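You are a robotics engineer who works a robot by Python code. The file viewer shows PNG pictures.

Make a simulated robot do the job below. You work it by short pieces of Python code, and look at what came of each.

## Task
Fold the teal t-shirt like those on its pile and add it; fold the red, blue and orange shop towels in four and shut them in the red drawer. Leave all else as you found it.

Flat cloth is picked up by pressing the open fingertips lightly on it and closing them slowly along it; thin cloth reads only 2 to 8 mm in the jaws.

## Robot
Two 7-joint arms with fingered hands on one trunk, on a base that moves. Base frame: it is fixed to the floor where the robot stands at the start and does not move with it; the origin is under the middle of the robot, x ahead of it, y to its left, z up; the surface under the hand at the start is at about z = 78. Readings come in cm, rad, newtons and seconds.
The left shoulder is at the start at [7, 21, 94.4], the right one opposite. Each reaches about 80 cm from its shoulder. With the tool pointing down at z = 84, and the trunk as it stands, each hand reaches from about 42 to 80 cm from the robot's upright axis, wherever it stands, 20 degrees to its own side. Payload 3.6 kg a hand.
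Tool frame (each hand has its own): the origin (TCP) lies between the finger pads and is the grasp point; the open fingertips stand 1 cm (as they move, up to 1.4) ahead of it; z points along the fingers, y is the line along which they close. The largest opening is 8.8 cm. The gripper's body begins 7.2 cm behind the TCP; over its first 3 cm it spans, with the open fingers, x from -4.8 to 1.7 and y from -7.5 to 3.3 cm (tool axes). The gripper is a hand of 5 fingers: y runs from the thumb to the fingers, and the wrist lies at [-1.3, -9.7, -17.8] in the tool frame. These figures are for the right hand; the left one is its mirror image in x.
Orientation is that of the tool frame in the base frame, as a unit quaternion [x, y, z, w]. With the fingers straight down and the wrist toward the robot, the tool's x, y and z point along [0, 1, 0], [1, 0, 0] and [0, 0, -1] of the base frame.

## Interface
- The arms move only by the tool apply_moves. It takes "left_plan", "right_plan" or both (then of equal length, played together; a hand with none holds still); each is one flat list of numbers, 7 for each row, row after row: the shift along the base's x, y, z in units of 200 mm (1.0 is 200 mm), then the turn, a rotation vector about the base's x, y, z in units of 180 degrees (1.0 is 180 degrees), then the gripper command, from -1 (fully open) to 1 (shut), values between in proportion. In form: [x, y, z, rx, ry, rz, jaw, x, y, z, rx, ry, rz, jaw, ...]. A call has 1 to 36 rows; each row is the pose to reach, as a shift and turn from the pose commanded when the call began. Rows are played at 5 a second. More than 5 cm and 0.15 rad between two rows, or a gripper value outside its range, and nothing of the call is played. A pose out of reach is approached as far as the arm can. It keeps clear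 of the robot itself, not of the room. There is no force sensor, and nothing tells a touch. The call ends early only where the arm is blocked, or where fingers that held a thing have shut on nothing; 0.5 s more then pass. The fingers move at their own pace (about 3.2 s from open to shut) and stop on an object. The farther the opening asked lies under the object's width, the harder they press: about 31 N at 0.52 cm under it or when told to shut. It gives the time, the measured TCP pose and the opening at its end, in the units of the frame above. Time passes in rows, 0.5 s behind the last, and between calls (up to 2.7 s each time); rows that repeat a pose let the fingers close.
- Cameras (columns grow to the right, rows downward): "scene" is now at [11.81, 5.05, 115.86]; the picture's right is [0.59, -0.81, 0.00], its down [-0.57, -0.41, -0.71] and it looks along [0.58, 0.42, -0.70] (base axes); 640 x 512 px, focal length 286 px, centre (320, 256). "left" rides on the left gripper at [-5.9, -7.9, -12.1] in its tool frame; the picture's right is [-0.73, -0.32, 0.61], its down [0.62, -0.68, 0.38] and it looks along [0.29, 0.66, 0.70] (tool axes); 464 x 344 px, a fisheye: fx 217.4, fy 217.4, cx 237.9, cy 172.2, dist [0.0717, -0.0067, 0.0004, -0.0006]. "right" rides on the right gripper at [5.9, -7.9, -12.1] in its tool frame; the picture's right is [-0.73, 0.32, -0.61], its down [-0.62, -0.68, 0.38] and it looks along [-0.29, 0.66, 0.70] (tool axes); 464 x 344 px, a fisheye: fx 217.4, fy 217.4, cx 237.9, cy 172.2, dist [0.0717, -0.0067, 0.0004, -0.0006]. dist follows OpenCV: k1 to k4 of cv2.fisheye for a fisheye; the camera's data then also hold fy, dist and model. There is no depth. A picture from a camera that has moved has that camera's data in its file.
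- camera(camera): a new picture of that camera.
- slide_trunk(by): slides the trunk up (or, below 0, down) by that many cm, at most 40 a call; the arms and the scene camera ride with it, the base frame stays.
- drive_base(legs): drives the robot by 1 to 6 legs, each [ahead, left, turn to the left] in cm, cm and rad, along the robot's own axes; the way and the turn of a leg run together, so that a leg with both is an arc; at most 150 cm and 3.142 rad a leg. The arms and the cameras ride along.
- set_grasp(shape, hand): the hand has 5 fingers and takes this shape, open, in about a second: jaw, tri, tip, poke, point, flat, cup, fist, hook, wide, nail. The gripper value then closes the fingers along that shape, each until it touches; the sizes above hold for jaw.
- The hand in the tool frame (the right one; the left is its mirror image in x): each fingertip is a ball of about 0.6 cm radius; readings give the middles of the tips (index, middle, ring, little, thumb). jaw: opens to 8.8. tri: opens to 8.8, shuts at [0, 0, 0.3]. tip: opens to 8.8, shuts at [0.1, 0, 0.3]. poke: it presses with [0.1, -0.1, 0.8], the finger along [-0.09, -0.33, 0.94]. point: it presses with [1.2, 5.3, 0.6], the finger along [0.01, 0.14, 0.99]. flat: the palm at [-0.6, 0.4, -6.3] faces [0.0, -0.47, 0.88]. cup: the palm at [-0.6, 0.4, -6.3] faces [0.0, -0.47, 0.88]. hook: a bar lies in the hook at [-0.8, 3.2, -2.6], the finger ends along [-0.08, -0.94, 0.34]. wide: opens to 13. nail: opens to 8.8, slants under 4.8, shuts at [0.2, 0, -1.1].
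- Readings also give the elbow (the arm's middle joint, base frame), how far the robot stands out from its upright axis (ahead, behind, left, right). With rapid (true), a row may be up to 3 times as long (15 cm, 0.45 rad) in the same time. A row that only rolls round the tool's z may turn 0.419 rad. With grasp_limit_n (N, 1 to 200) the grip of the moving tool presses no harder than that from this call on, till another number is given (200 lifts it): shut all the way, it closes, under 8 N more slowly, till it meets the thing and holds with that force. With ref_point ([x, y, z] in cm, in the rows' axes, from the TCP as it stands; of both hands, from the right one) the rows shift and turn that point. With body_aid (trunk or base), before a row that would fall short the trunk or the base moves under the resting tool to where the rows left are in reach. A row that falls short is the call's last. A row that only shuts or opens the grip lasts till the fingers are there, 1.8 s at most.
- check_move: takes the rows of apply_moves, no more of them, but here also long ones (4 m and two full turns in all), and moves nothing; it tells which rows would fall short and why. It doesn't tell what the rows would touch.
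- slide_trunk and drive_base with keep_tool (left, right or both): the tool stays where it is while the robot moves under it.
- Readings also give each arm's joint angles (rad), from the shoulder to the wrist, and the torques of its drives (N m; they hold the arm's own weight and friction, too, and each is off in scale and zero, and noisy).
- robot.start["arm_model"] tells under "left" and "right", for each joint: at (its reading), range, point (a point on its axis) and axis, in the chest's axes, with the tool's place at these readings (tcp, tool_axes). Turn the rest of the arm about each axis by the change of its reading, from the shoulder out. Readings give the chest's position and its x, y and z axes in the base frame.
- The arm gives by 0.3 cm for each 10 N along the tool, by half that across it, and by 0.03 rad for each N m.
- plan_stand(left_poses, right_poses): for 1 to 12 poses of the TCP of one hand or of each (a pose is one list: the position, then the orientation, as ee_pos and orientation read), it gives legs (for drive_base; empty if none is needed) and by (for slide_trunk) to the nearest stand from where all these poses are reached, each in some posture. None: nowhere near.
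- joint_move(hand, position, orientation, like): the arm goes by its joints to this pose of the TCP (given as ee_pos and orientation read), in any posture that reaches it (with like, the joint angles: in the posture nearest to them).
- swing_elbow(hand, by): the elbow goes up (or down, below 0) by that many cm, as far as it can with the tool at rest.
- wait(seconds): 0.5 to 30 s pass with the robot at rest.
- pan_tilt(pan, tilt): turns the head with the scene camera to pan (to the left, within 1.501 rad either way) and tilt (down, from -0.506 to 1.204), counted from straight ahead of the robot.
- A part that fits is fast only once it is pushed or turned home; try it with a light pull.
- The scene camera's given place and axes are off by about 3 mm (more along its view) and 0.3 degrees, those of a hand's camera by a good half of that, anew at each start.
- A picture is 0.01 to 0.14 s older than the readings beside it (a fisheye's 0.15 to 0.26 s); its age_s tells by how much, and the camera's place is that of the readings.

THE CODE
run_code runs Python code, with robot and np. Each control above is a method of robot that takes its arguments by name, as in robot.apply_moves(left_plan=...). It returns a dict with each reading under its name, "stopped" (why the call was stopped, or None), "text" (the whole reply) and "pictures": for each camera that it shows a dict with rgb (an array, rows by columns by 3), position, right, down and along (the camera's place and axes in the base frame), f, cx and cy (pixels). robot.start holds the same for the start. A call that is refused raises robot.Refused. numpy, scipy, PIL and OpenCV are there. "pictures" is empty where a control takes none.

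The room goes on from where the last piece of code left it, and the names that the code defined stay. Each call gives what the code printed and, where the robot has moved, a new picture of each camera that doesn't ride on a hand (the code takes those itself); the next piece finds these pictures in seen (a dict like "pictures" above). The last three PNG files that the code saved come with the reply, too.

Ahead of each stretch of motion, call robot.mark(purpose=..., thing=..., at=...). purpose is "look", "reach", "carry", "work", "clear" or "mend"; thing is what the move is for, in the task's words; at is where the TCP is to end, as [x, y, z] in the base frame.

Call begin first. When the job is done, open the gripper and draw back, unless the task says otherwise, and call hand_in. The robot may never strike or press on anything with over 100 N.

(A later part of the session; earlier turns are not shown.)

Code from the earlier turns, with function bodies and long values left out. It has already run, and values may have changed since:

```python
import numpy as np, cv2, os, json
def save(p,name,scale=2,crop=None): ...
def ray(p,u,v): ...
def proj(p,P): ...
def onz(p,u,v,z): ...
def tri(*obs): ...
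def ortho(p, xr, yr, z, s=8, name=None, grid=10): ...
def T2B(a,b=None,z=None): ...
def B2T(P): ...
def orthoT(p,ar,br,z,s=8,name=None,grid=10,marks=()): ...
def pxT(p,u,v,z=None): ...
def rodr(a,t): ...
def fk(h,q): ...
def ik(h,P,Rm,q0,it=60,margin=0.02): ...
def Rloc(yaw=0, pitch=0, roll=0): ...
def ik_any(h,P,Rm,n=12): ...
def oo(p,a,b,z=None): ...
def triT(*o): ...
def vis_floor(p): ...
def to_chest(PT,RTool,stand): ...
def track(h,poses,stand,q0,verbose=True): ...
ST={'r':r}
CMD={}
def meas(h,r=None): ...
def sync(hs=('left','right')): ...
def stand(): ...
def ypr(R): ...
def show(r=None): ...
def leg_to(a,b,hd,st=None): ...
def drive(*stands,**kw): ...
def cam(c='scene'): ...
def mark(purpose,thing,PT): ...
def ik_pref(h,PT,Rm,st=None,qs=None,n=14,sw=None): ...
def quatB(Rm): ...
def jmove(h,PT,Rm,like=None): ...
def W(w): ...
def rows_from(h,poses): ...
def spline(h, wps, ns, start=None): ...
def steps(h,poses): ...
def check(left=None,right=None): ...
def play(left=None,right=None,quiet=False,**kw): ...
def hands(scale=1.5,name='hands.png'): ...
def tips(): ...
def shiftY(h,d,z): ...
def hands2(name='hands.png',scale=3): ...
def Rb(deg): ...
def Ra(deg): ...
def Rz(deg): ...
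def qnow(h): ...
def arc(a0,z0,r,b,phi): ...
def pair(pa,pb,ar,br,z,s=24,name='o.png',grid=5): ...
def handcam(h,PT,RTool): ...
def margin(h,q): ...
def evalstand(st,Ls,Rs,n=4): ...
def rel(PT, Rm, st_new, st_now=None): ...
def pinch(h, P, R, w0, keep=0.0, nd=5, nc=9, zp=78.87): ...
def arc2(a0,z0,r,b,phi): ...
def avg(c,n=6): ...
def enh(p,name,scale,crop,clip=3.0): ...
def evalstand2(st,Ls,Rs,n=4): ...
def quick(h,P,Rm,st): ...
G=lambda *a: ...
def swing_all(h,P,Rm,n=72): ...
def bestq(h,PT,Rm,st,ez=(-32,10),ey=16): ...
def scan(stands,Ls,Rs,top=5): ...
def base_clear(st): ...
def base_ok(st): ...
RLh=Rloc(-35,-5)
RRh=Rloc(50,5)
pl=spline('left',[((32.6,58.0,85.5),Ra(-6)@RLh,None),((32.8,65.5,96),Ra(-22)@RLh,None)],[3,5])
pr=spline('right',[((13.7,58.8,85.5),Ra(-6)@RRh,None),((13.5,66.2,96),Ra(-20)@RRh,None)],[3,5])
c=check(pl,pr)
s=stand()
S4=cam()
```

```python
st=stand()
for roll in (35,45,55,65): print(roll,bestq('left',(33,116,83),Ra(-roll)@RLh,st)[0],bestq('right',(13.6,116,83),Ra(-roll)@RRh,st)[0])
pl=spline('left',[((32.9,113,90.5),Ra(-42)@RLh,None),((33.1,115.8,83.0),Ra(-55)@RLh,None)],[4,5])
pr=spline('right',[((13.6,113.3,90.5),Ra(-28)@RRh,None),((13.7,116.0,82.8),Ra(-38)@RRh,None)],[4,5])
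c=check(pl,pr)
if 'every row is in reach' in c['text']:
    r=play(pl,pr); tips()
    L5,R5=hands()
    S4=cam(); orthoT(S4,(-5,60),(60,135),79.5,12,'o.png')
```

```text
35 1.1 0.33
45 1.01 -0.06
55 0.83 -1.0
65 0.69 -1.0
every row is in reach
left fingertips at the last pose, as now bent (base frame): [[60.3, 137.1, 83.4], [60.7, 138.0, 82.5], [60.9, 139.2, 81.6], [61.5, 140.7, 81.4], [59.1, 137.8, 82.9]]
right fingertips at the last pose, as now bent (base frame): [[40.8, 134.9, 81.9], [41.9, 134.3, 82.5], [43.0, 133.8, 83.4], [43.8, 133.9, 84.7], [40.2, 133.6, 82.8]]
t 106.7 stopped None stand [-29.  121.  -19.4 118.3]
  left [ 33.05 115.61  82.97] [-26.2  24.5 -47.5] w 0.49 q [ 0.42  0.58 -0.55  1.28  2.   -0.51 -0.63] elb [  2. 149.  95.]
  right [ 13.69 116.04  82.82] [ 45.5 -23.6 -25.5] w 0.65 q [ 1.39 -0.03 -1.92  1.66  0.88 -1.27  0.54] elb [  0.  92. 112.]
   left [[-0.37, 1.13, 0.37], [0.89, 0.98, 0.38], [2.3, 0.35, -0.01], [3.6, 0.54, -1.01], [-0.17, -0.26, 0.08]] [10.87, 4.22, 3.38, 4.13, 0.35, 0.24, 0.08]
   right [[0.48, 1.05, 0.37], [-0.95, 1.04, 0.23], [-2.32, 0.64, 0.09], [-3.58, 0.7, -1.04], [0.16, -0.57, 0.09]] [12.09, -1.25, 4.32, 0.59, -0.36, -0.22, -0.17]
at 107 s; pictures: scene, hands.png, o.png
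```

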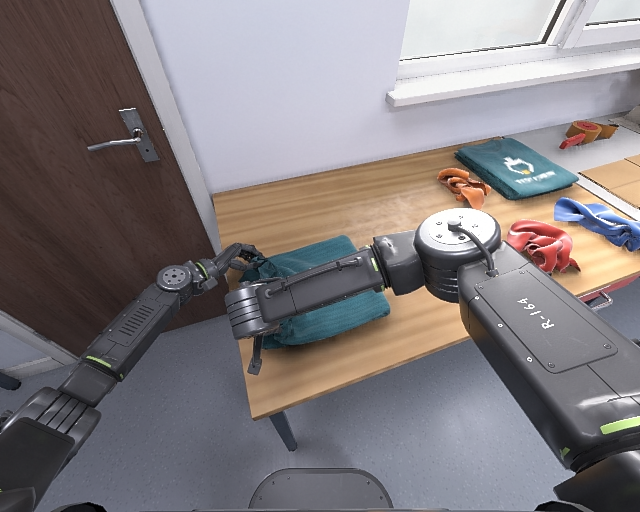

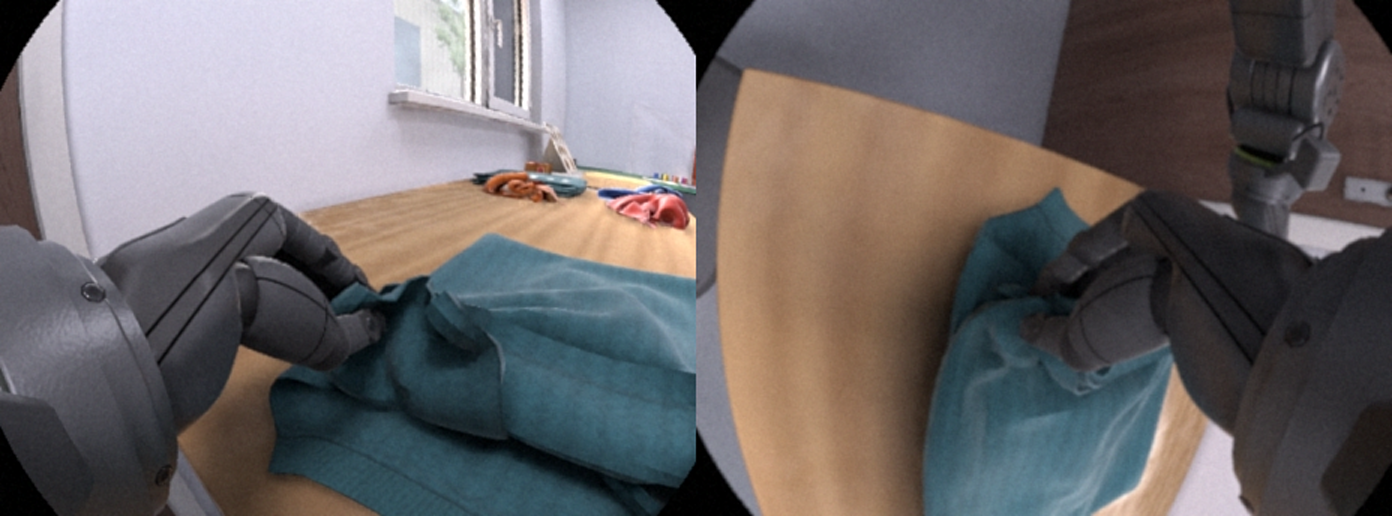

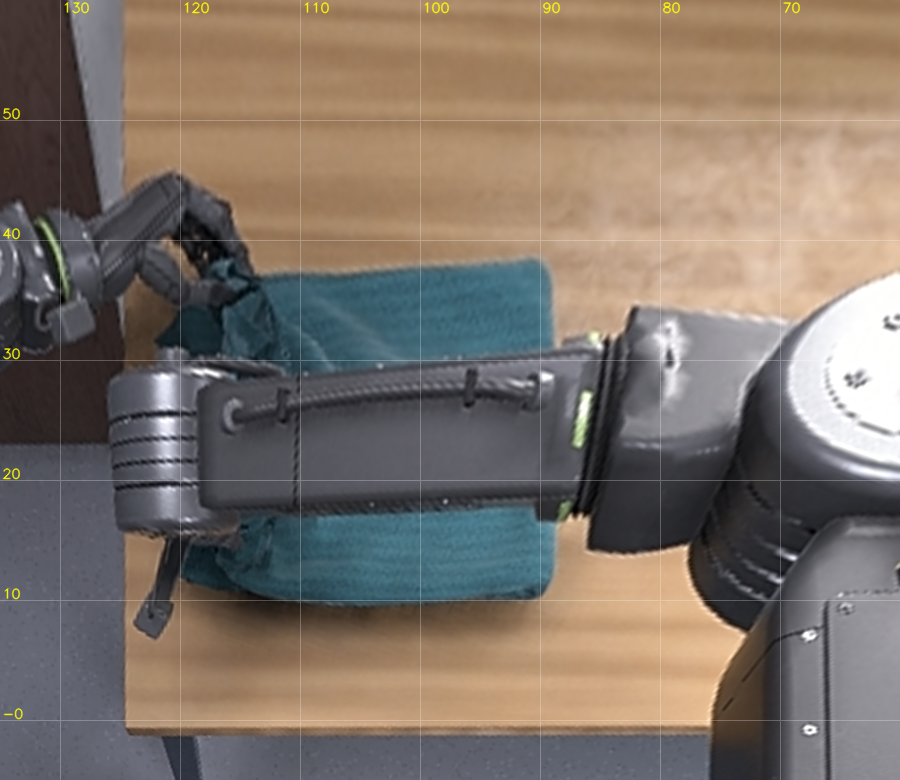

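```python
for roll in (60,75,90):
    print(roll)
    scan(G((-28,-20,-12,-4,4,12),(140,146,152,158),(-35,-45,-55,-65,-75),(118.4,)),[((33,116,83),Ra(-55)@RLh),((33,116,83.5),Ra(-roll)@RLh)],[((13.7,116,82.8),Ra(-38)@RRh),((13.7,116,83.5),Ra(-roll)@RRh)],5)
```

```text
60
   (0.46, (-28, 158, -45, 118.4), [0.61, 0.46, 0.54, 0.5])
   (0.43, (-20, 158, -55, 118.4), [0.6, 0.43, 0.95, 0.9])
   (0.43, (-12, 158, -65, 118.4), [0.61, 0.43, 0.77, 0.8])
   (0.43, (-4, 158, -75, 118.4), [0.6, 0.43, 0.55, 0.58])
   (0.4, (4, 158, -75, 118.4), [0.57, 0.4, 0.5, 0.53])
75
   (0.27, (-20, 158, -55, 118.4), [0.6, 0.27, 0.95, 0.45])
   (0.22, (-20, 158, -45, 118.4), [0.59, 0.22, 0.82, 0.5])
   (0.22, (4, 152, -65, 118.4), [0.27, 0.22, 0.45, 0.22])
   (0.17, (4, 158, -75, 118.4), [0.57, 0.17, 0.5, 0.24])
   (0.16, (12, 158, -75, 118.4), [0.4, 0.22, 0.16, 0.16])
90
   (0.23, (-4, 158, -35, 118.4), [0.23, 0.28, 0.62, 0.38])
   (0.19, (-4, 152, -45, 118.4), [0.23, 0.33, 0.72, 0.19])
   (0.15, (-20, 158, -55, 118.4), [0.6, 0.15, 0.95, 0.56])
   (0.15, (-12, 158, -75, 118.4), [0.43, 0.15, 0.67, 0.44])
   (0.14, (-4, 158, -75, 118.4), [0.6, 0.16, 0.55, 0.14])
at 107 s; pictures: none, as the robot has not moved
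```

```python
s=stand()
path=[(-30,138,-35),(-20,156,-55)]
pts=[s[:3]]+path
print([round(base_clear(np.array(p0)+(np.array(p1)-p0)*t),1) for p0,p1 in zip(pts,pts[1:]) for t in (0.25,0.5,0.75,1)])
print([(bestq('left',*CMD['left'][:2],(*p,s[3]))[0],bestq('right',*CMD['right'][:2],(*p,s[3]))[0]) for p in path])
drive(*path,keep_tool='both'); tips()
L5,R5=hands()
```

```text
[np.float64(7.8), np.float64(9.3), np.float64(11.1), np.float64(13.2), np.float64(13.6), np.float64(14.5), np.float64(16.1), np.float64(18.1)]
[(0.94, 0.44), (0.98, 0.59)]
t 115.5 stopped None stand [-19.8 155.8 -54.9 118.5]
  left [ 33.35 115.81  82.97] [-25.9  24.6 -47.3] w 0.49 q [ 0.72  0.79 -1.28  1.48  2.42  0.55 -0.48] elb [ 27. 161. 102.]
  right [ 13.95 116.15  82.79] [ 45.6 -23.6 -25.5] w 0.65 q [ 1.48  0.19 -1.99  1.51  1.18 -0.76 -0.43] elb [-18. 112. 115.]
   left [[-0.37, 1.13, 0.37], [0.89, 0.98, 0.38], [2.3, 0.35, -0.01], [3.6, 0.54, -1.01], [-0.17, -0.26, 0.08]] [11.21, 4.42, 4.51, 2.38, -0.23, 0.4, 0.01]
   right [[0.51, 1.16, 0.25], [-0.95, 1.04, 0.23], [-2.32, 0.64, 0.09], [-3.58, 0.7, -1.04], [0.11, -0.65, 0.13]] [13.72, -0.94, 4.19, -0.05, -0.21, 0.04, -0.12]
at 116 s; pictures: scene, hands.png
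```

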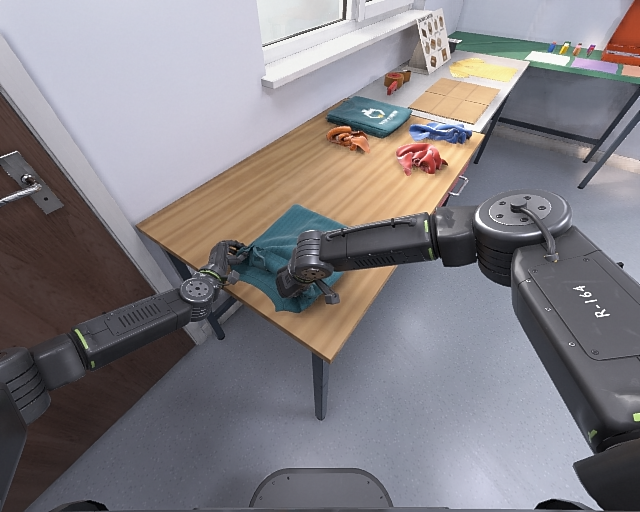

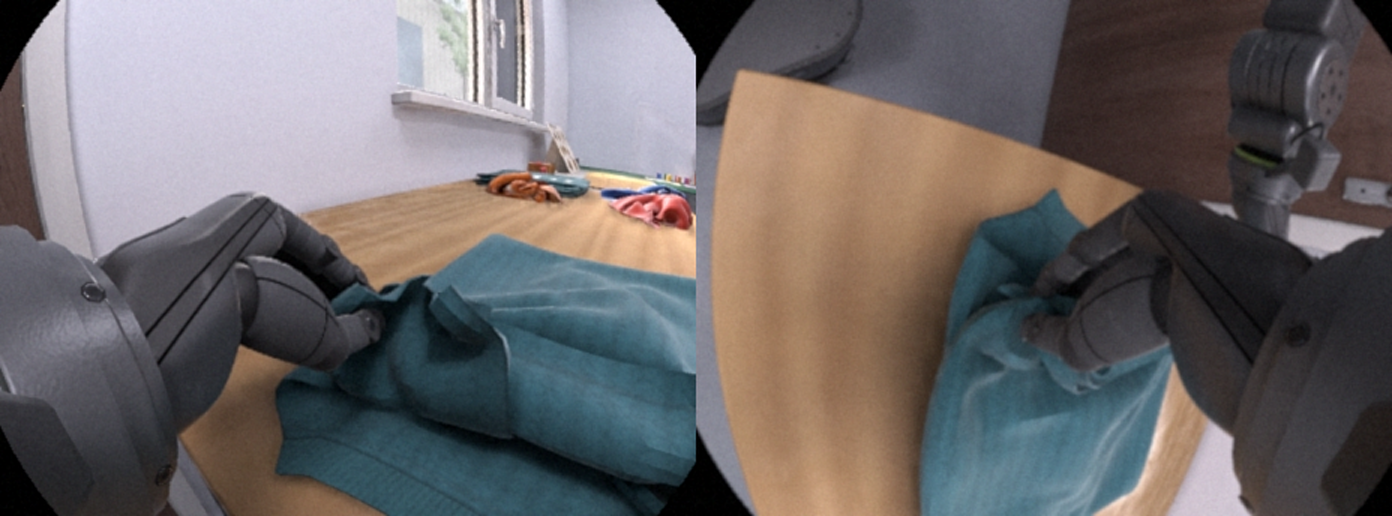

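```python
pl=spline('left',[((33.3,116.3,84.8),Ra(-80)@RLh,None)],[6])
pr=spline('right',[((13.8,116.5,84.0),Ra(-82)@RRh,None)],[6])
c=check(pl,pr)
if 'every row is in reach' in c['text']:
    r=play(pl,pr); tips()
    L5,R5=hands()
    S4=cam(); save(S4,'a.png',5,(170,180,390,340))
```

```text
every row is in reach
left fingertips at the last pose, as now bent (base frame): [[60.3, 138.2, 85.6], [60.9, 138.5, 84.5], [61.1, 139.3, 83.2], [61.7, 140.6, 82.4], [59.2, 138.5, 84.8]]
right fingertips at the last pose, as now bent (base frame): [[40.8, 134.5, 82.8], [41.8, 134.6, 83.8], [42.6, 134.8, 85.0], [43.3, 135.9, 86.0], [40.1, 134.1, 84.4]]
t 117.7 stopped None stand [-19.8 155.8 -54.9 118.4]
  left [ 33.27 116.3   84.85] [-12.7  33.1 -74.7] w 0.49 q [ 0.57  0.68 -1.16  1.27  1.55  0.75  0.39] elb [ 24. 161.  98.]
  right [ 13.72 116.52  84.01] [ 16.7 -47.7 -72.4] w 0.62 q [ 1.38 -0.06 -2.13  1.57  0.44 -1.4  -0.08] elb [-12. 117. 111.]
   left [[-0.37, 1.13, 0.37], [0.89, 0.98, 0.38], [2.33, 0.3, -0.03], [3.6, 0.54, -1.01], [-0.17, -0.32, 0.05]] [10.48, 4.32, 4.07, 2.5, -0.14, 0.71, 0.0]
   right [[0.51, 1.05, 0.31], [-0.88, 0.9, 0.19], [-2.32, 0.64, 0.09], [-3.64, 0.62, -1.01], [0.2, -0.65, 0.21]] [12.18, -1.68, 3.43, -0.04, -0.54, -0.51, -0.16]
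at 118 s; pictures: scene, hands.png, a.png
```

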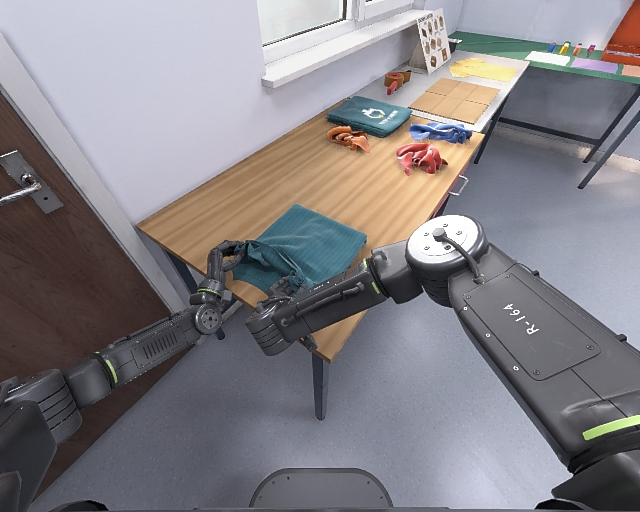

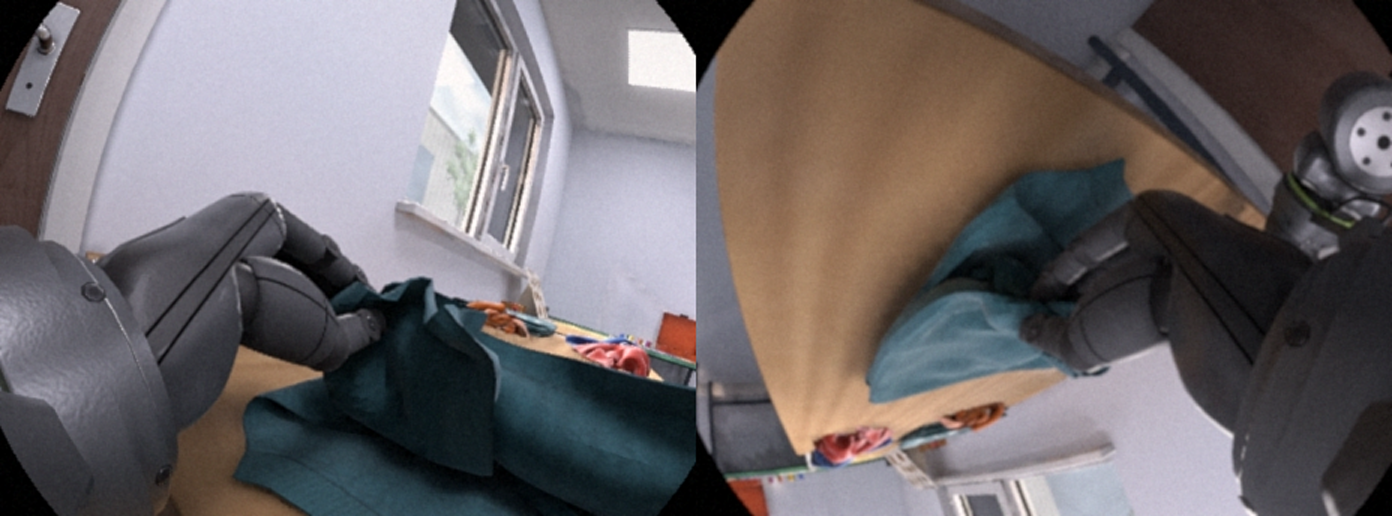

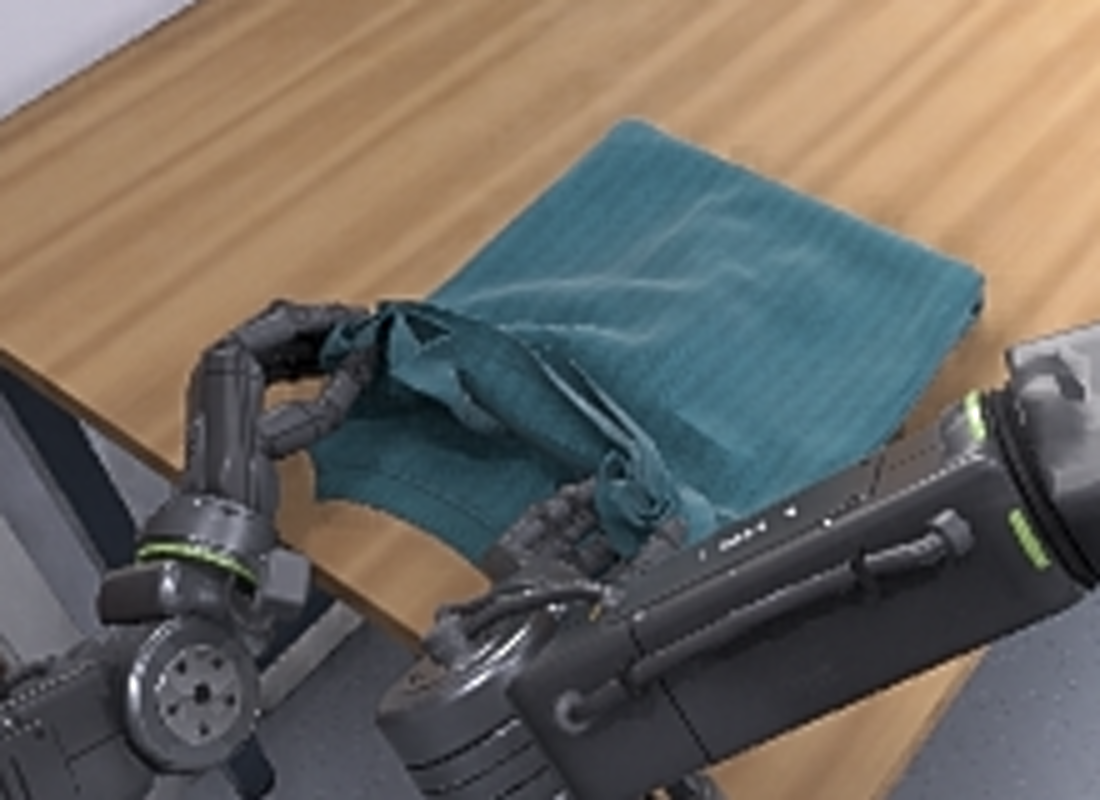

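```python
pl=spline('left',[((34.3,118.3,84.2),Ra(-80)@RLh,None)],[4])
pr=spline('right',[((12.9,118.5,83.2),Ra(-80)@RRh,None)],[4])
c=check(pl,pr)
if 'every row is in reach' in c['text']:
    r=play(pl,pr); tips()
    L5,R5=hands()
    S4=cam(); save(S4,'a.png',5,(170,180,390,340))
```

```text
every row is in reach
left fingertips at the last pose, as now bent (base frame): [[60.9, 140.3, 85.0], [61.5, 140.7, 83.9], [61.6, 141.4, 82.5], [62.3, 142.7, 81.8], [59.7, 140.8, 84.2]]
right fingertips at the last pose, as now bent (base frame): [[39.4, 136.3, 82.1], [40.4, 136.4, 83.1], [41.3, 136.5, 84.2], [42.0, 137.6, 85.3], [38.7, 135.8, 83.5]]
t 119.0 stopped None stand [-19.8 155.8 -54.9 118.5]
  left [ 34.32 118.3   84.25] [-12.7  33.1 -74.6] w 0.49 q [ 0.55  0.73 -1.17  1.27  1.52  0.77  0.45] elb [ 24. 162.  98.]
  right [ 12.89 118.53  83.24] [ 18.8 -47.4 -69.6] w 0.62 q [ 1.38 -0.08 -2.15  1.61  0.46 -1.42 -0.03] elb [-12. 117. 111.]
   left [[-0.37, 1.13, 0.37], [0.89, 0.98, 0.38], [2.33, 0.3, -0.03], [3.6, 0.54, -1.01], [-0.15, -0.29, 0.13]] [9.72, 5.08, 4.19, 1.81, -0.14, 0.88, 0.04]
   right [[0.51, 1.05, 0.31], [-0.88, 0.9, 0.19], [-2.32, 0.64, 0.09], [-3.64, 0.62, -1.01], [0.2, -0.65, 0.21]] [11.92, -1.35, 3.58, 0.94, -0.46, -0.6, -0.21]
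at 119 s; pictures: scene, hands.png, a.png
```

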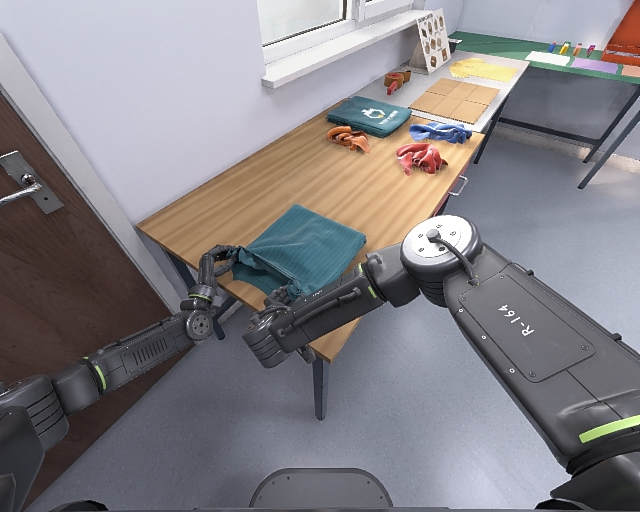

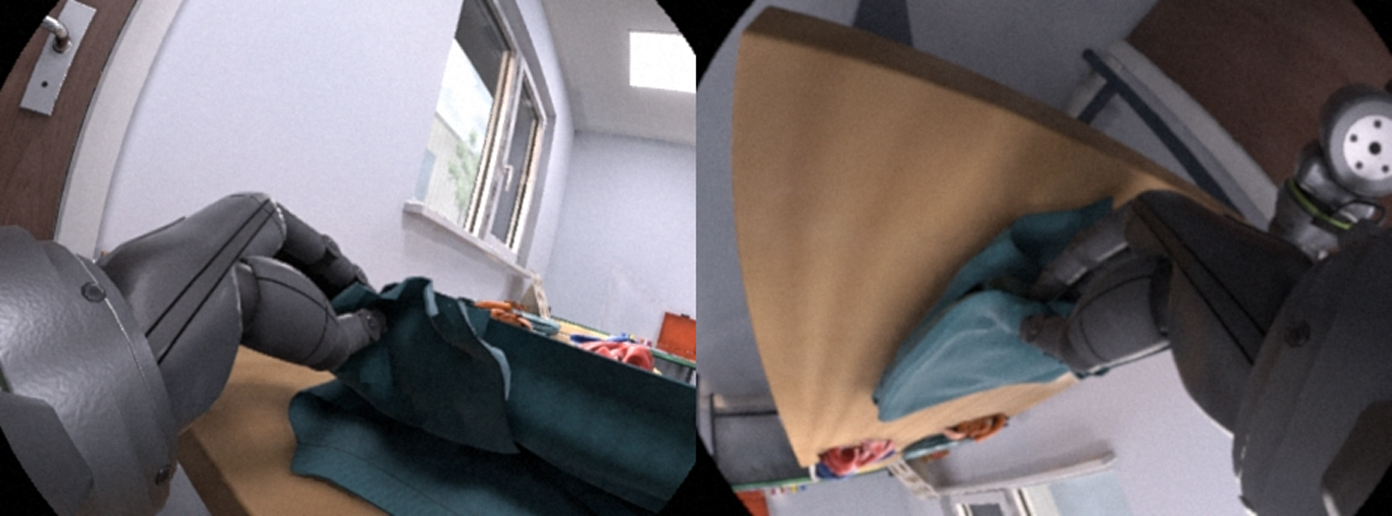

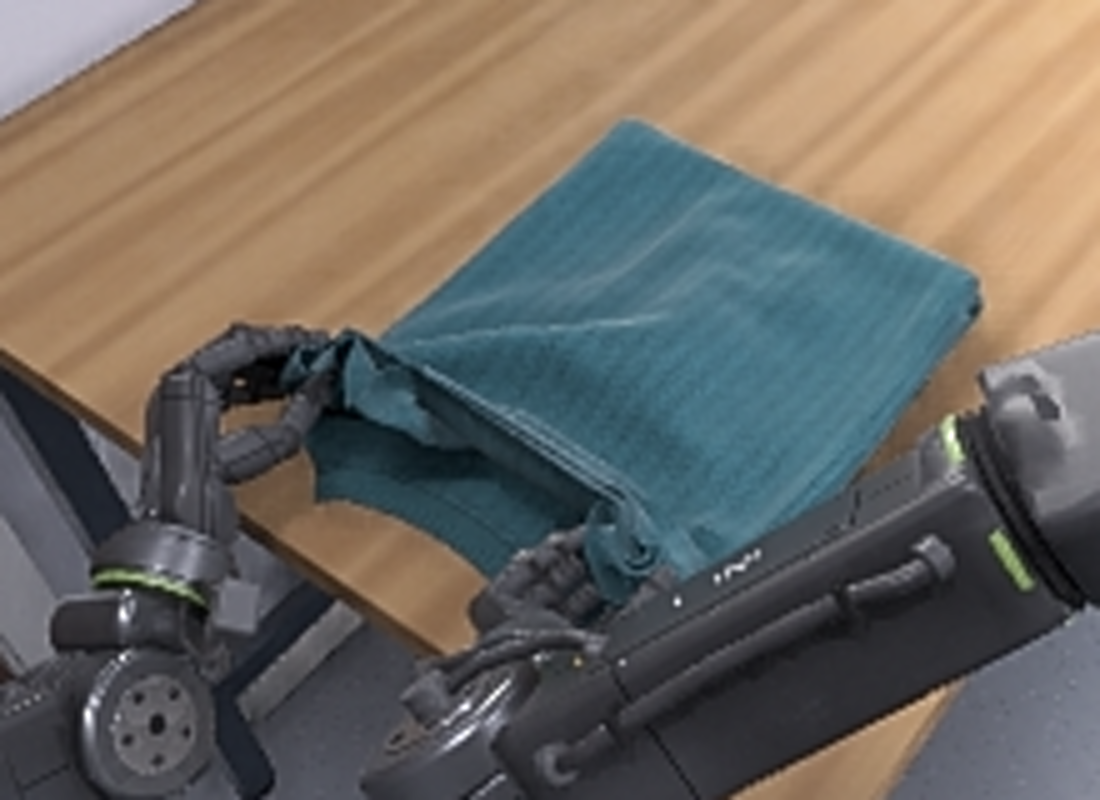

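```python
mark('clear','teal t-shirt',(35,128,88))
pl=spline('left',[((34.4,119.8,83.7),Ra(-78)@RLh,None),((34.6,120.3,83.7),Ra(-76)@RLh,W(3.2)),((36,127,86),Ra(-60)@RLh,W(4.5))],[3,5,5])
pr=spline('right',[((12.8,120,82.7),Ra(-76)@RRh,None),((12.6,120.5,83.3),Ra(-72)@RRh,W(3.0)),((10,127,87),Ra(-52)@RRh,W(4.5))],[3,5,5])
c=check(pl,pr)
if 'every row is in reach' in c['text']:
    r=play(pl,pr)
    L5,R5=hands()
    S4=cam(); save(S4,'a.png',5,(170,180,390,340))
```

```text
every row is in reach
left fingertips at the last pose, as now bent (base frame): [[60.6, 148.9, 86.6], [61.2, 149.6, 85.6], [61.2, 150.8, 84.5], [61.8, 152.3, 84.2], [59.5, 149.5, 86.0]]
right fingertips at the last pose, as now bent (base frame): [[34.6, 144.4, 86.0], [35.7, 144.1, 86.9], [36.7, 143.7, 87.8], [37.5, 144.2, 89.2], [34.0, 143.4, 87.1]]
t 122.2 stopped None stand [-19.8 155.8 -54.9 118.5]
  left [ 36.01 126.98  86.04] [-24.   27.  -52.6] w 4.48 q [ 0.48  1.12 -1.13  1.73  2.07  0.55 -0.09] elb [ 28. 171. 105.]
  right [  9.98 126.98  87.04] [ 40.2 -33.4 -37.2] w 4.38 q [ 1.49  0.06 -1.95  1.92  0.79 -1.26  0.06] elb [-15. 114. 115.]
at 122 s; pictures: scene, hands.png, a.png
```

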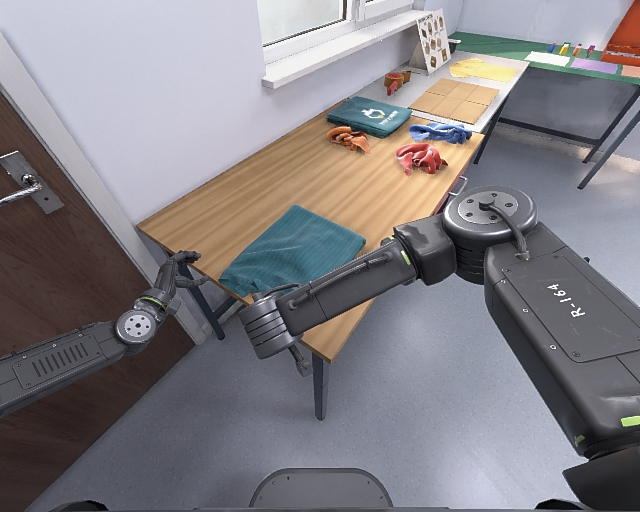

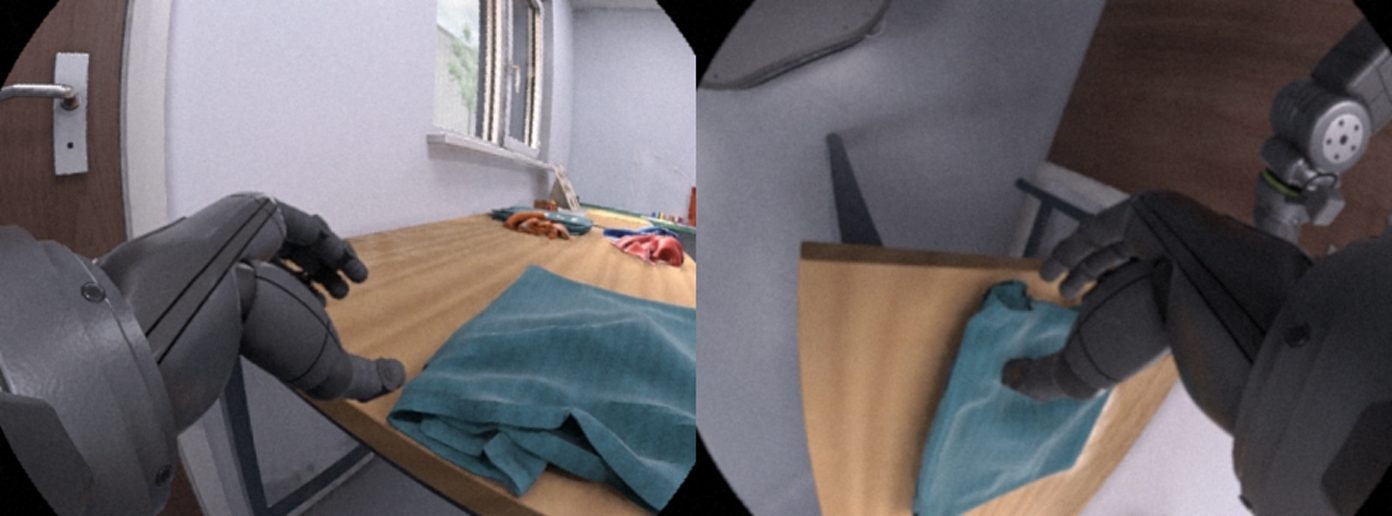

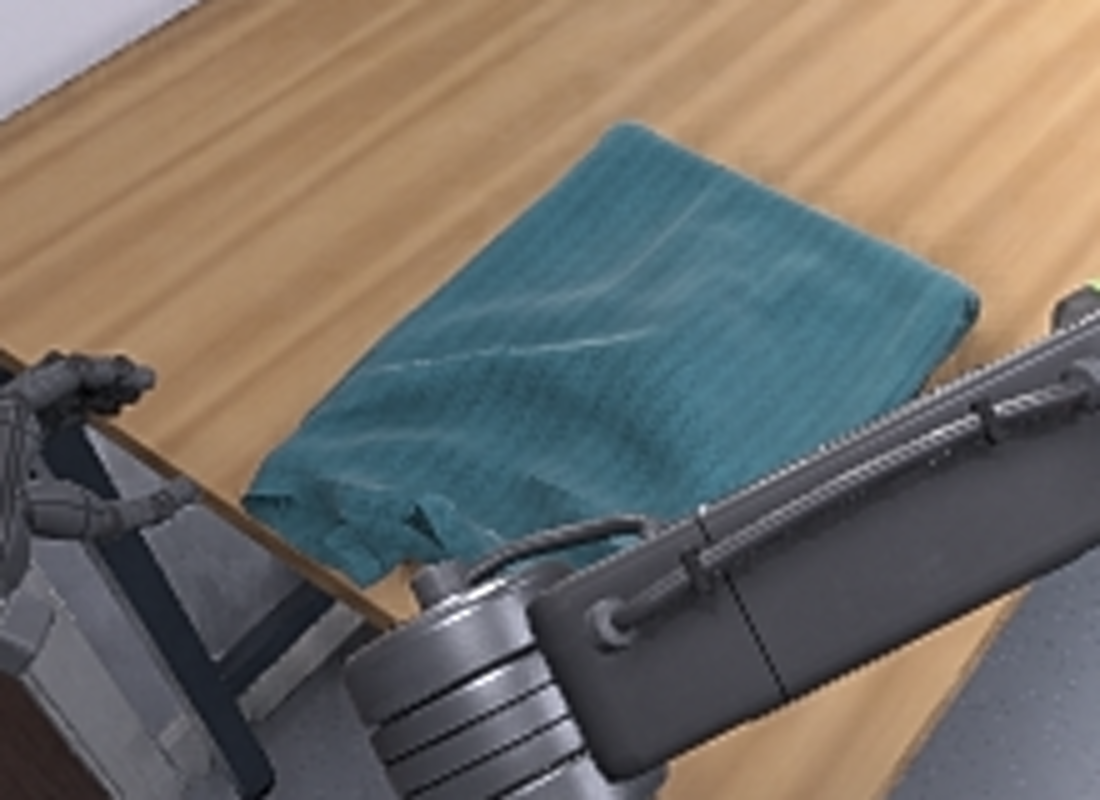

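```python
orthoT(S4,(-5,60),(70,135),79.5,12,'o.png')
for ry,ly in ((-90,-90),(-75,-100),(-70,-110)):
    print('pick',ry,ly)
    scan(G((2,8,14,20),(148,151,154),(-70,-78,-85,-90),(118.5,124,128)),[((34.3,90.5,79),Rloc(ly)),((34.3,97,100),Ra(-40)@Rloc(ly)),((34.3,97,116),Ra(-62)@Rloc(ly))],[((13.5,90.5,79),Rloc(ry)),((13.5,97,100),Ra(-40)@Rloc(ry)),((13.5,97,116),Ra(-62)@Rloc(ry))],5)
    print('lay')
    scan(G((-17,-14,-11),(30,33,36),(0,-8,-15),(124,128,132)),[((66,27,124),Rb(-65)@Rloc(ly+90)),((66,27,115),Rb(-65)@Rloc(ly+90)),((35,27,84),Rb(-40)@Rloc(ly+90))],[((66,6.3,124),Rb(-65)@Rloc(ry+90)),((66,6.3,115),Rb(-65)@Rloc(ry+90)),((35,6.3,84),Rb(-40)@Rloc(ry+90))],4)
```

```text
pick -90 -90
   (0.38, (14, 154, -85, 128), [0.42, 0.45, 0.44, 0.43, 0.59, 0.38])
   (0.36, (8, 151, -78, 128), [0.56, 0.36, 0.37, 0.43, 0.6, 0.39])
   (0.35, (20, 154, -85, 128), [0.6, 0.51, 0.35, 0.39, 0.61, 0.4])
   (0.33, (8, 154, -78, 124), [0.56, 0.33, 0.33, 0.35, 0.63, 0.45])
   (0.33, (14, 154, -85, 124), [0.58, 0.38, 0.41, 0.64, 0.51, 0.33])
lay
   (0.45, (-14, 33, -8, 124), [0.61, 0.51, 0.74, 0.52, 0.51, 0.45])
   (0.43, (-11, 33, -8, 128), [0.83, 0.71, 0.81, 0.51, 0.5, 0.43])
   (0.43, (-11, 33, -8, 132), [0.79, 0.6, 0.95, 0.5, 0.49, 0.43])
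   (0.42, (-11, 33, -8, 124), [0.85, 0.78, 0.66, 0.49, 0.51, 0.42])
pick -75 -100
   (0.38, (14, 154, -85, 128), [0.45, 0.53, 0.41, 0.38, 0.6, 0.39])
   (0.37, (8, 154, -85, 124), [0.45, 0.4, 0.39, 0.56, 0.55, 0.37])
   (0.35, (8, 151, -78, 128), [0.66, 0.45, 0.35, 0.36, 0.61, 0.4])
   (0.34, (14, 154, -85, 124), [0.65, 0.45, 0.36, 0.61, 0.52, 0.34])
   (0.32, (20, 154, -90, 128), [0.42, 0.6, 0.39, 0.55, 0.54, 0.32])
lay
   (0.52, (-11, 33, -8, 128), [0.79, 0.67, 0.83, 0.59, 0.58, 0.52])
   (0.51, (-11, 33, -8, 132), [0.76, 0.53, 0.88, 0.58, 0.56, 0.51])
   (0.5, (-11, 33, -8, 124), [0.81, 0.74, 0.67, 0.57, 0.58, 0.5])
   (0.46, (-14, 33, -8, 124), [0.55, 0.46, 0.76, 0.59, 0.57, 0.51])
pick -70 -110
   (0.4, (8, 154, -85, 124), [0.45, 0.42, 0.4, 0.47, 0.58, 0.4])
   (0.35, (14, 154, -85, 124), [0.65, 0.47, 0.35, 0.55, 0.53, 0.35])
   (0.33, (2, 151, -78, 124), [0.56, 0.34, 0.33, 0.36, 0.64, 0.46])
   (0.33, (8, 151, -85, 128), [0.47, 0.45, 0.43, 0.53, 0.55, 0.33])
   (0.32, (14, 154, -85, 118.5), [0.71, 0.32, 0.32, 0.76, 0.45, 0.32])
lay
   (0.6, (-11, 33, -8, 128), [0.77, 0.65, 0.83, 0.66, 0.65, 0.6])
   (0.58, (-11, 33, -8, 124), [0.79, 0.72, 0.68, 0.65, 0.66, 0.58])
   (0.55, (-11, 33, -8, 132), [0.74, 0.55, 0.86, 0.66, 0.63, 0.59])
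   (0.52, (-11, 36, -8, 128), [0.73, 0.6, 0.87, 0.6, 0.58, 0.52])
at 122 s; pictures: o.png
```

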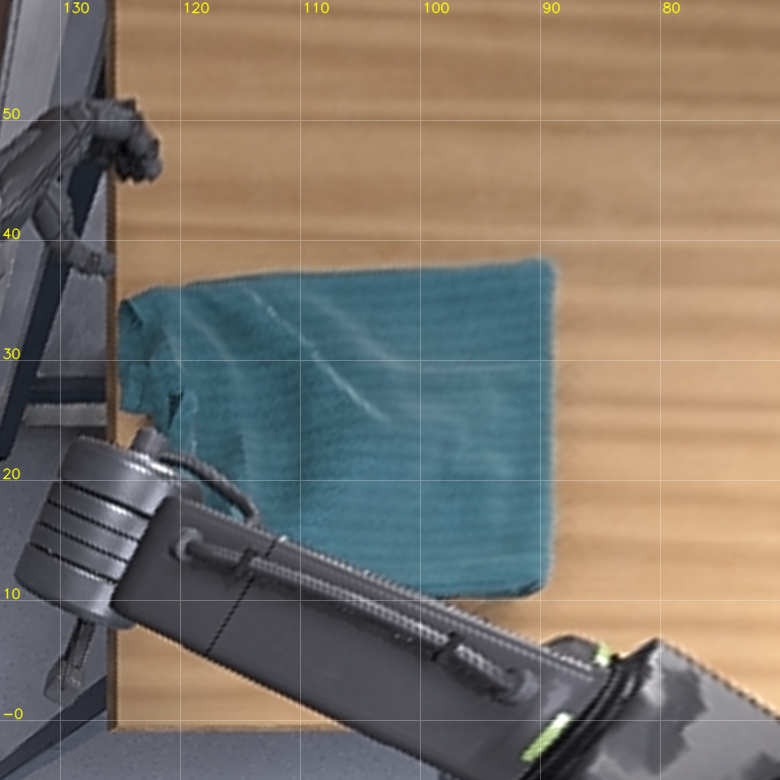

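```python
mark('reach','teal t-shirt',(34.3,91,87))
ST['r']=robot.slide_trunk(by=6.5); sync(); show()
new=(11,152.5,-82)
RLp=Rloc(-100,-8); RRp=Rloc(-80,-8)
a=rel((34.3,91,87),RLp,new); b=rel((13.7,91,87),RRp,new); print(a[0],b[0])
pl=spline('left',[(a[0],a[1],W(6.5))],[13]); pr=spline('right',[(b[0],b[1],W(6.5))],[13])
print(steps('left',pl),steps('right',pr))
c=check(pl,pr)
```

```text
t 123.5 stopped None stand [-19.8 155.8 -54.9 125. ]
  left [ 35.96 127.04  92.46] [-24.   26.9 -52.7] w 4.48 q [ 0.48  1.13 -1.13  1.73  2.06  0.55 -0.09] elb [ 28. 171. 112.]
  right [  9.93 127.03  93.51] [ 40.1 -33.3 -37.2] w 4.38 q [ 1.49  0.06 -1.95  1.92  0.79 -1.27  0.06] elb [-14. 114. 121.]
[ 28.92026658 111.68759966  87.        ] [ 10.58024523 102.30657536  87.        ]
(np.float64(1.3651567976713708), 0.09684762388616842) (np.float64(1.9670667307037373), 0.15111799788086316)
left hand would fall short: row 9, 10, 11, 12, 13 (row 9: joint 3, 5 at its end (1 is at the shoulder); short by 1.4 cm and 0.105 rad; another posture of the arm reaches the last pose; with body_aid the robot looks for a place from which the rows are in reach)
left fingertips at the last pose, as now bent (base frame): [[57.2, 130.5, 86.4], [58.5, 131.2, 86.4], [59.7, 131.8, 86.6], [61.0, 132.2, 87.6], [54.9, 135.7, 87.2]]
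right fingertips at the last pose, as now bent (base frame): [[42.9, 118.5, 86.2], [42.0, 117.4, 86.2], [41.2, 116.3, 86.6], [40.6, 115.1, 87.6], [38.3, 121.8, 87.1]]
at 123 s; pictures: scene
```

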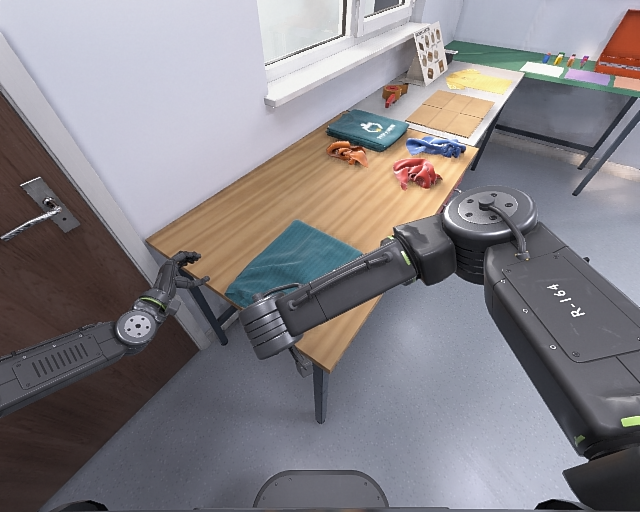

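```python
a=rel((34.3,91,90),RLp,new); b=rel((13.7,91,90),RRp,new)
m,q,e=bestq('left',a[0],a[1],stand(),ey=26); print(m,q.round(2),e.round(0))
jmove('left',a[0],a[1],like=q)
pr=spline('right',[(b[0],b[1],W(6.5))],[14])
c=check(None,pr)
if 'every row is in reach' in c['text']:
    play(None,pr); drive(new)
    L5,R5=hands()
    S4=cam(); orthoT(S4,(-5,60),(70,135),79.5,12,'o.png')
```

```text
0.68 [ 1.41  0.48 -1.84  1.14  1.33 -0.73  0.51] [35. 33. -5.]
t 125.9 stopped None stand [-19.8 155.8 -54.9 125. ]
  left [ 28.9  111.62  90.03] [-72.8  -8.    0.1] w 4.49 q [ 1.37  0.48 -1.77  1.15  1.26 -0.78  0.52] elb [ 27. 147. 119.]
  right [  9.95 126.99  93.54] [ 40.1 -33.2 -37.1] w 4.38 q [ 1.49  0.06 -1.95  1.92  0.79 -1.27  0.06] elb [-14. 114. 121.]
every row is in reach
right fingertips at the last pose, as now bent (base frame): [[42.9, 118.5, 89.2], [42.0, 117.4, 89.2], [41.2, 116.3, 89.6], [40.6, 115.1, 90.6], [38.3, 121.8, 90.1]]
t 129.3 stopped None stand [-19.8 155.8 -54.9 125. ]
  left [ 28.85 111.62  90.04] [-72.8  -8.    0.1] w 4.49 q [ 1.37  0.48 -1.77  1.16  1.25 -0.78  0.53] elb [ 27. 147. 119.]
  right [ 10.56 102.24  90.03] [-53.2  -8.2  -0. ] w 6.7 q [ 1.2   0.36 -1.48  1.28  0.81 -1.13  1.03] elb [-24. 111. 114.]
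t 132.1 stopped None stand [ 11.1 152.8 -81.8 125. ]
  left [33.99 91.08 90.05] [-99.9  -8.    0.1] w 4.49 q [ 1.37  0.48 -1.77  1.16  1.25 -0.78  0.53] elb [ 48. 123. 119.]
  right [13.47 91.05 90.02] [-80.2  -8.1  -0.1] w 6.7 q [ 1.2   0.36 -1.49  1.28  0.81 -1.13  1.03] elb [-13. 114. 114.]
at 132 s; pictures: scene, hands.png, o.png
```

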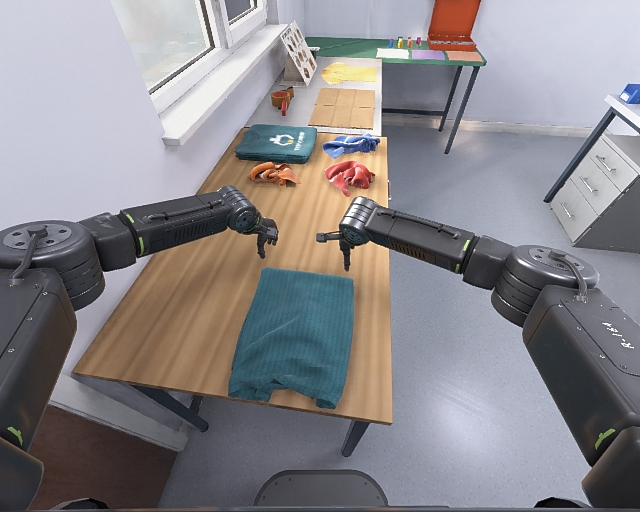

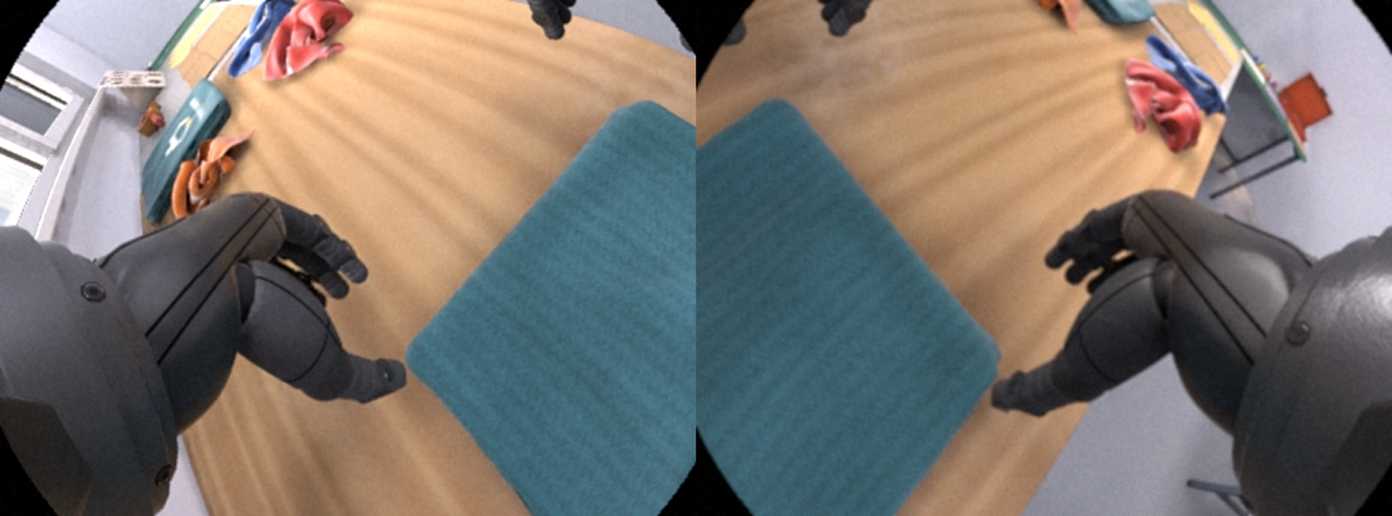

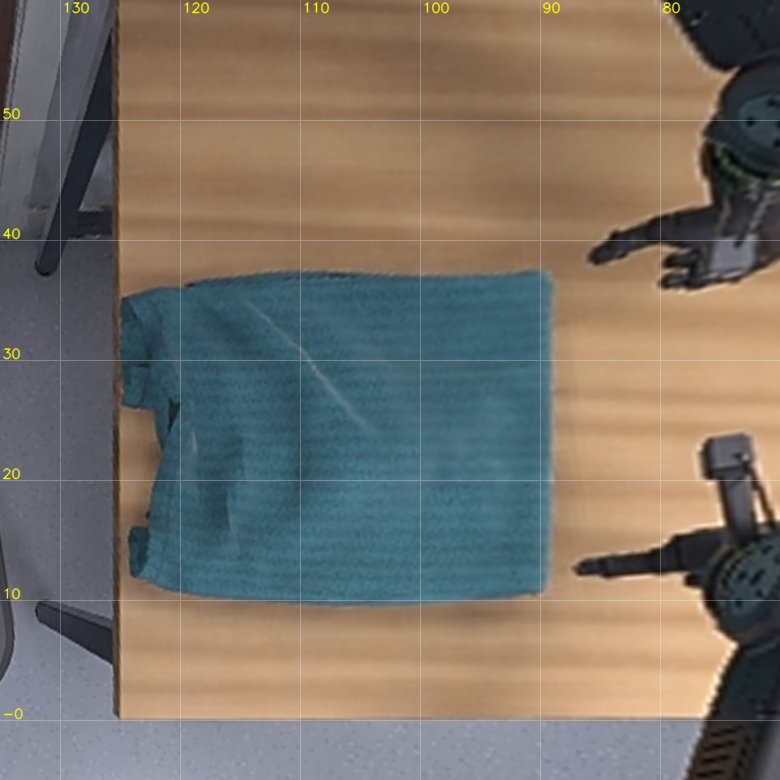

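```python
print(triT((L5,271,236),(R5,54,66),oo(S4,37.4,89.3,79.5)))
print(triT((L5,430,67),(R5,203,237),oo(S4,10.7,89.5,79.5)))
pair(L5,R5,(6,42),(82,104),79.5,22)
```

```text
(array([36.4, 90.9, 81.5]), [2.5, 2.0, 0.8])
(array([11.1, 91.6, 82.2]), [4.9, 5.6, 1.0])
at 132 s; pictures: o.png
```

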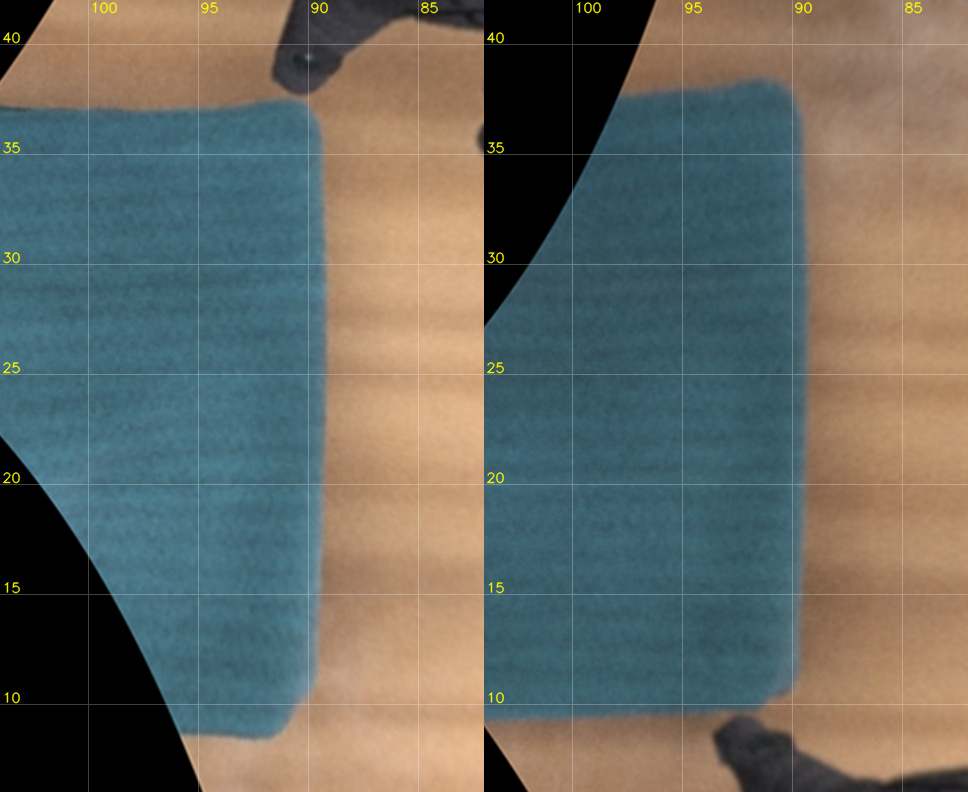

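```python
mark('reach','teal t-shirt',(34,93.5,79.5))
RLp=Rloc(-98,-11); RRp=Rloc(-82,-11)
pl=pinch('left',(33.9,91.7),RLp,5.0,-0.9,nd=5,nc=9,zp=79.45); pr=pinch('right',(13.6,92.0),RRp,5.0,-0.9,nd=5,nc=9,zp=79.45)
c=check(pl,pr)
if 'every row is in reach' in c['text']:
    play(pl,pr,grasp_limit_n=16); tips()
    L5,R5=hands2()
```

```text
every row is in reach
left fingertips at the last pose, as now bent (base frame): [[65.3, 113.7, 78.6], [66.7, 113.9, 78.6], [68.1, 113.9, 78.9], [69.4, 113.6, 79.8], [65.3, 119.4, 79.7]]
right fingertips at the last pose, as now bent (base frame): [[47.0, 109.0, 78.3], [45.6, 108.5, 78.3], [44.2, 107.8, 78.7], [43.2, 107.2, 79.9], [43.7, 115.9, 79.9]]
t 137.4 stopped None stand [ 11.1 152.8 -81.8 125.1]
  left [34.13 93.37 79.55] [-98.2 -11.   -0.1] w 1.27 q [ 1.18  0.38 -1.8   0.94  1.24 -0.65  0.5 ] elb [ 45. 123. 113.]
  right [13.44 93.69 79.59] [-82.1 -10.9  -0. ] w 1.13 q [ 1.03  0.28 -1.54  1.09  0.72 -0.98  1.08] elb [-11. 116. 110.]
   left [[-0.54, 1.11, 0.35], [0.92, 1.14, 0.2], [2.29, 0.91, 0.09], [3.53, 0.9, -1.01], [-0.24, -0.56, -0.06]] [12.99, 1.64, 2.65, -0.28, -0.02, -0.1, 0.01]
   right [[0.47, 1.12, 0.29], [-0.86, 1.1, 0.18], [-2.35, 1.01, 0.07], [-3.57, 0.79, -0.95], [0.08, -0.4, 0.03]] [11.66, -0.37, 1.84, 1.19, -0.07, -0.34, -0.22]
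at 137 s; pictures: scene, hands.png
```

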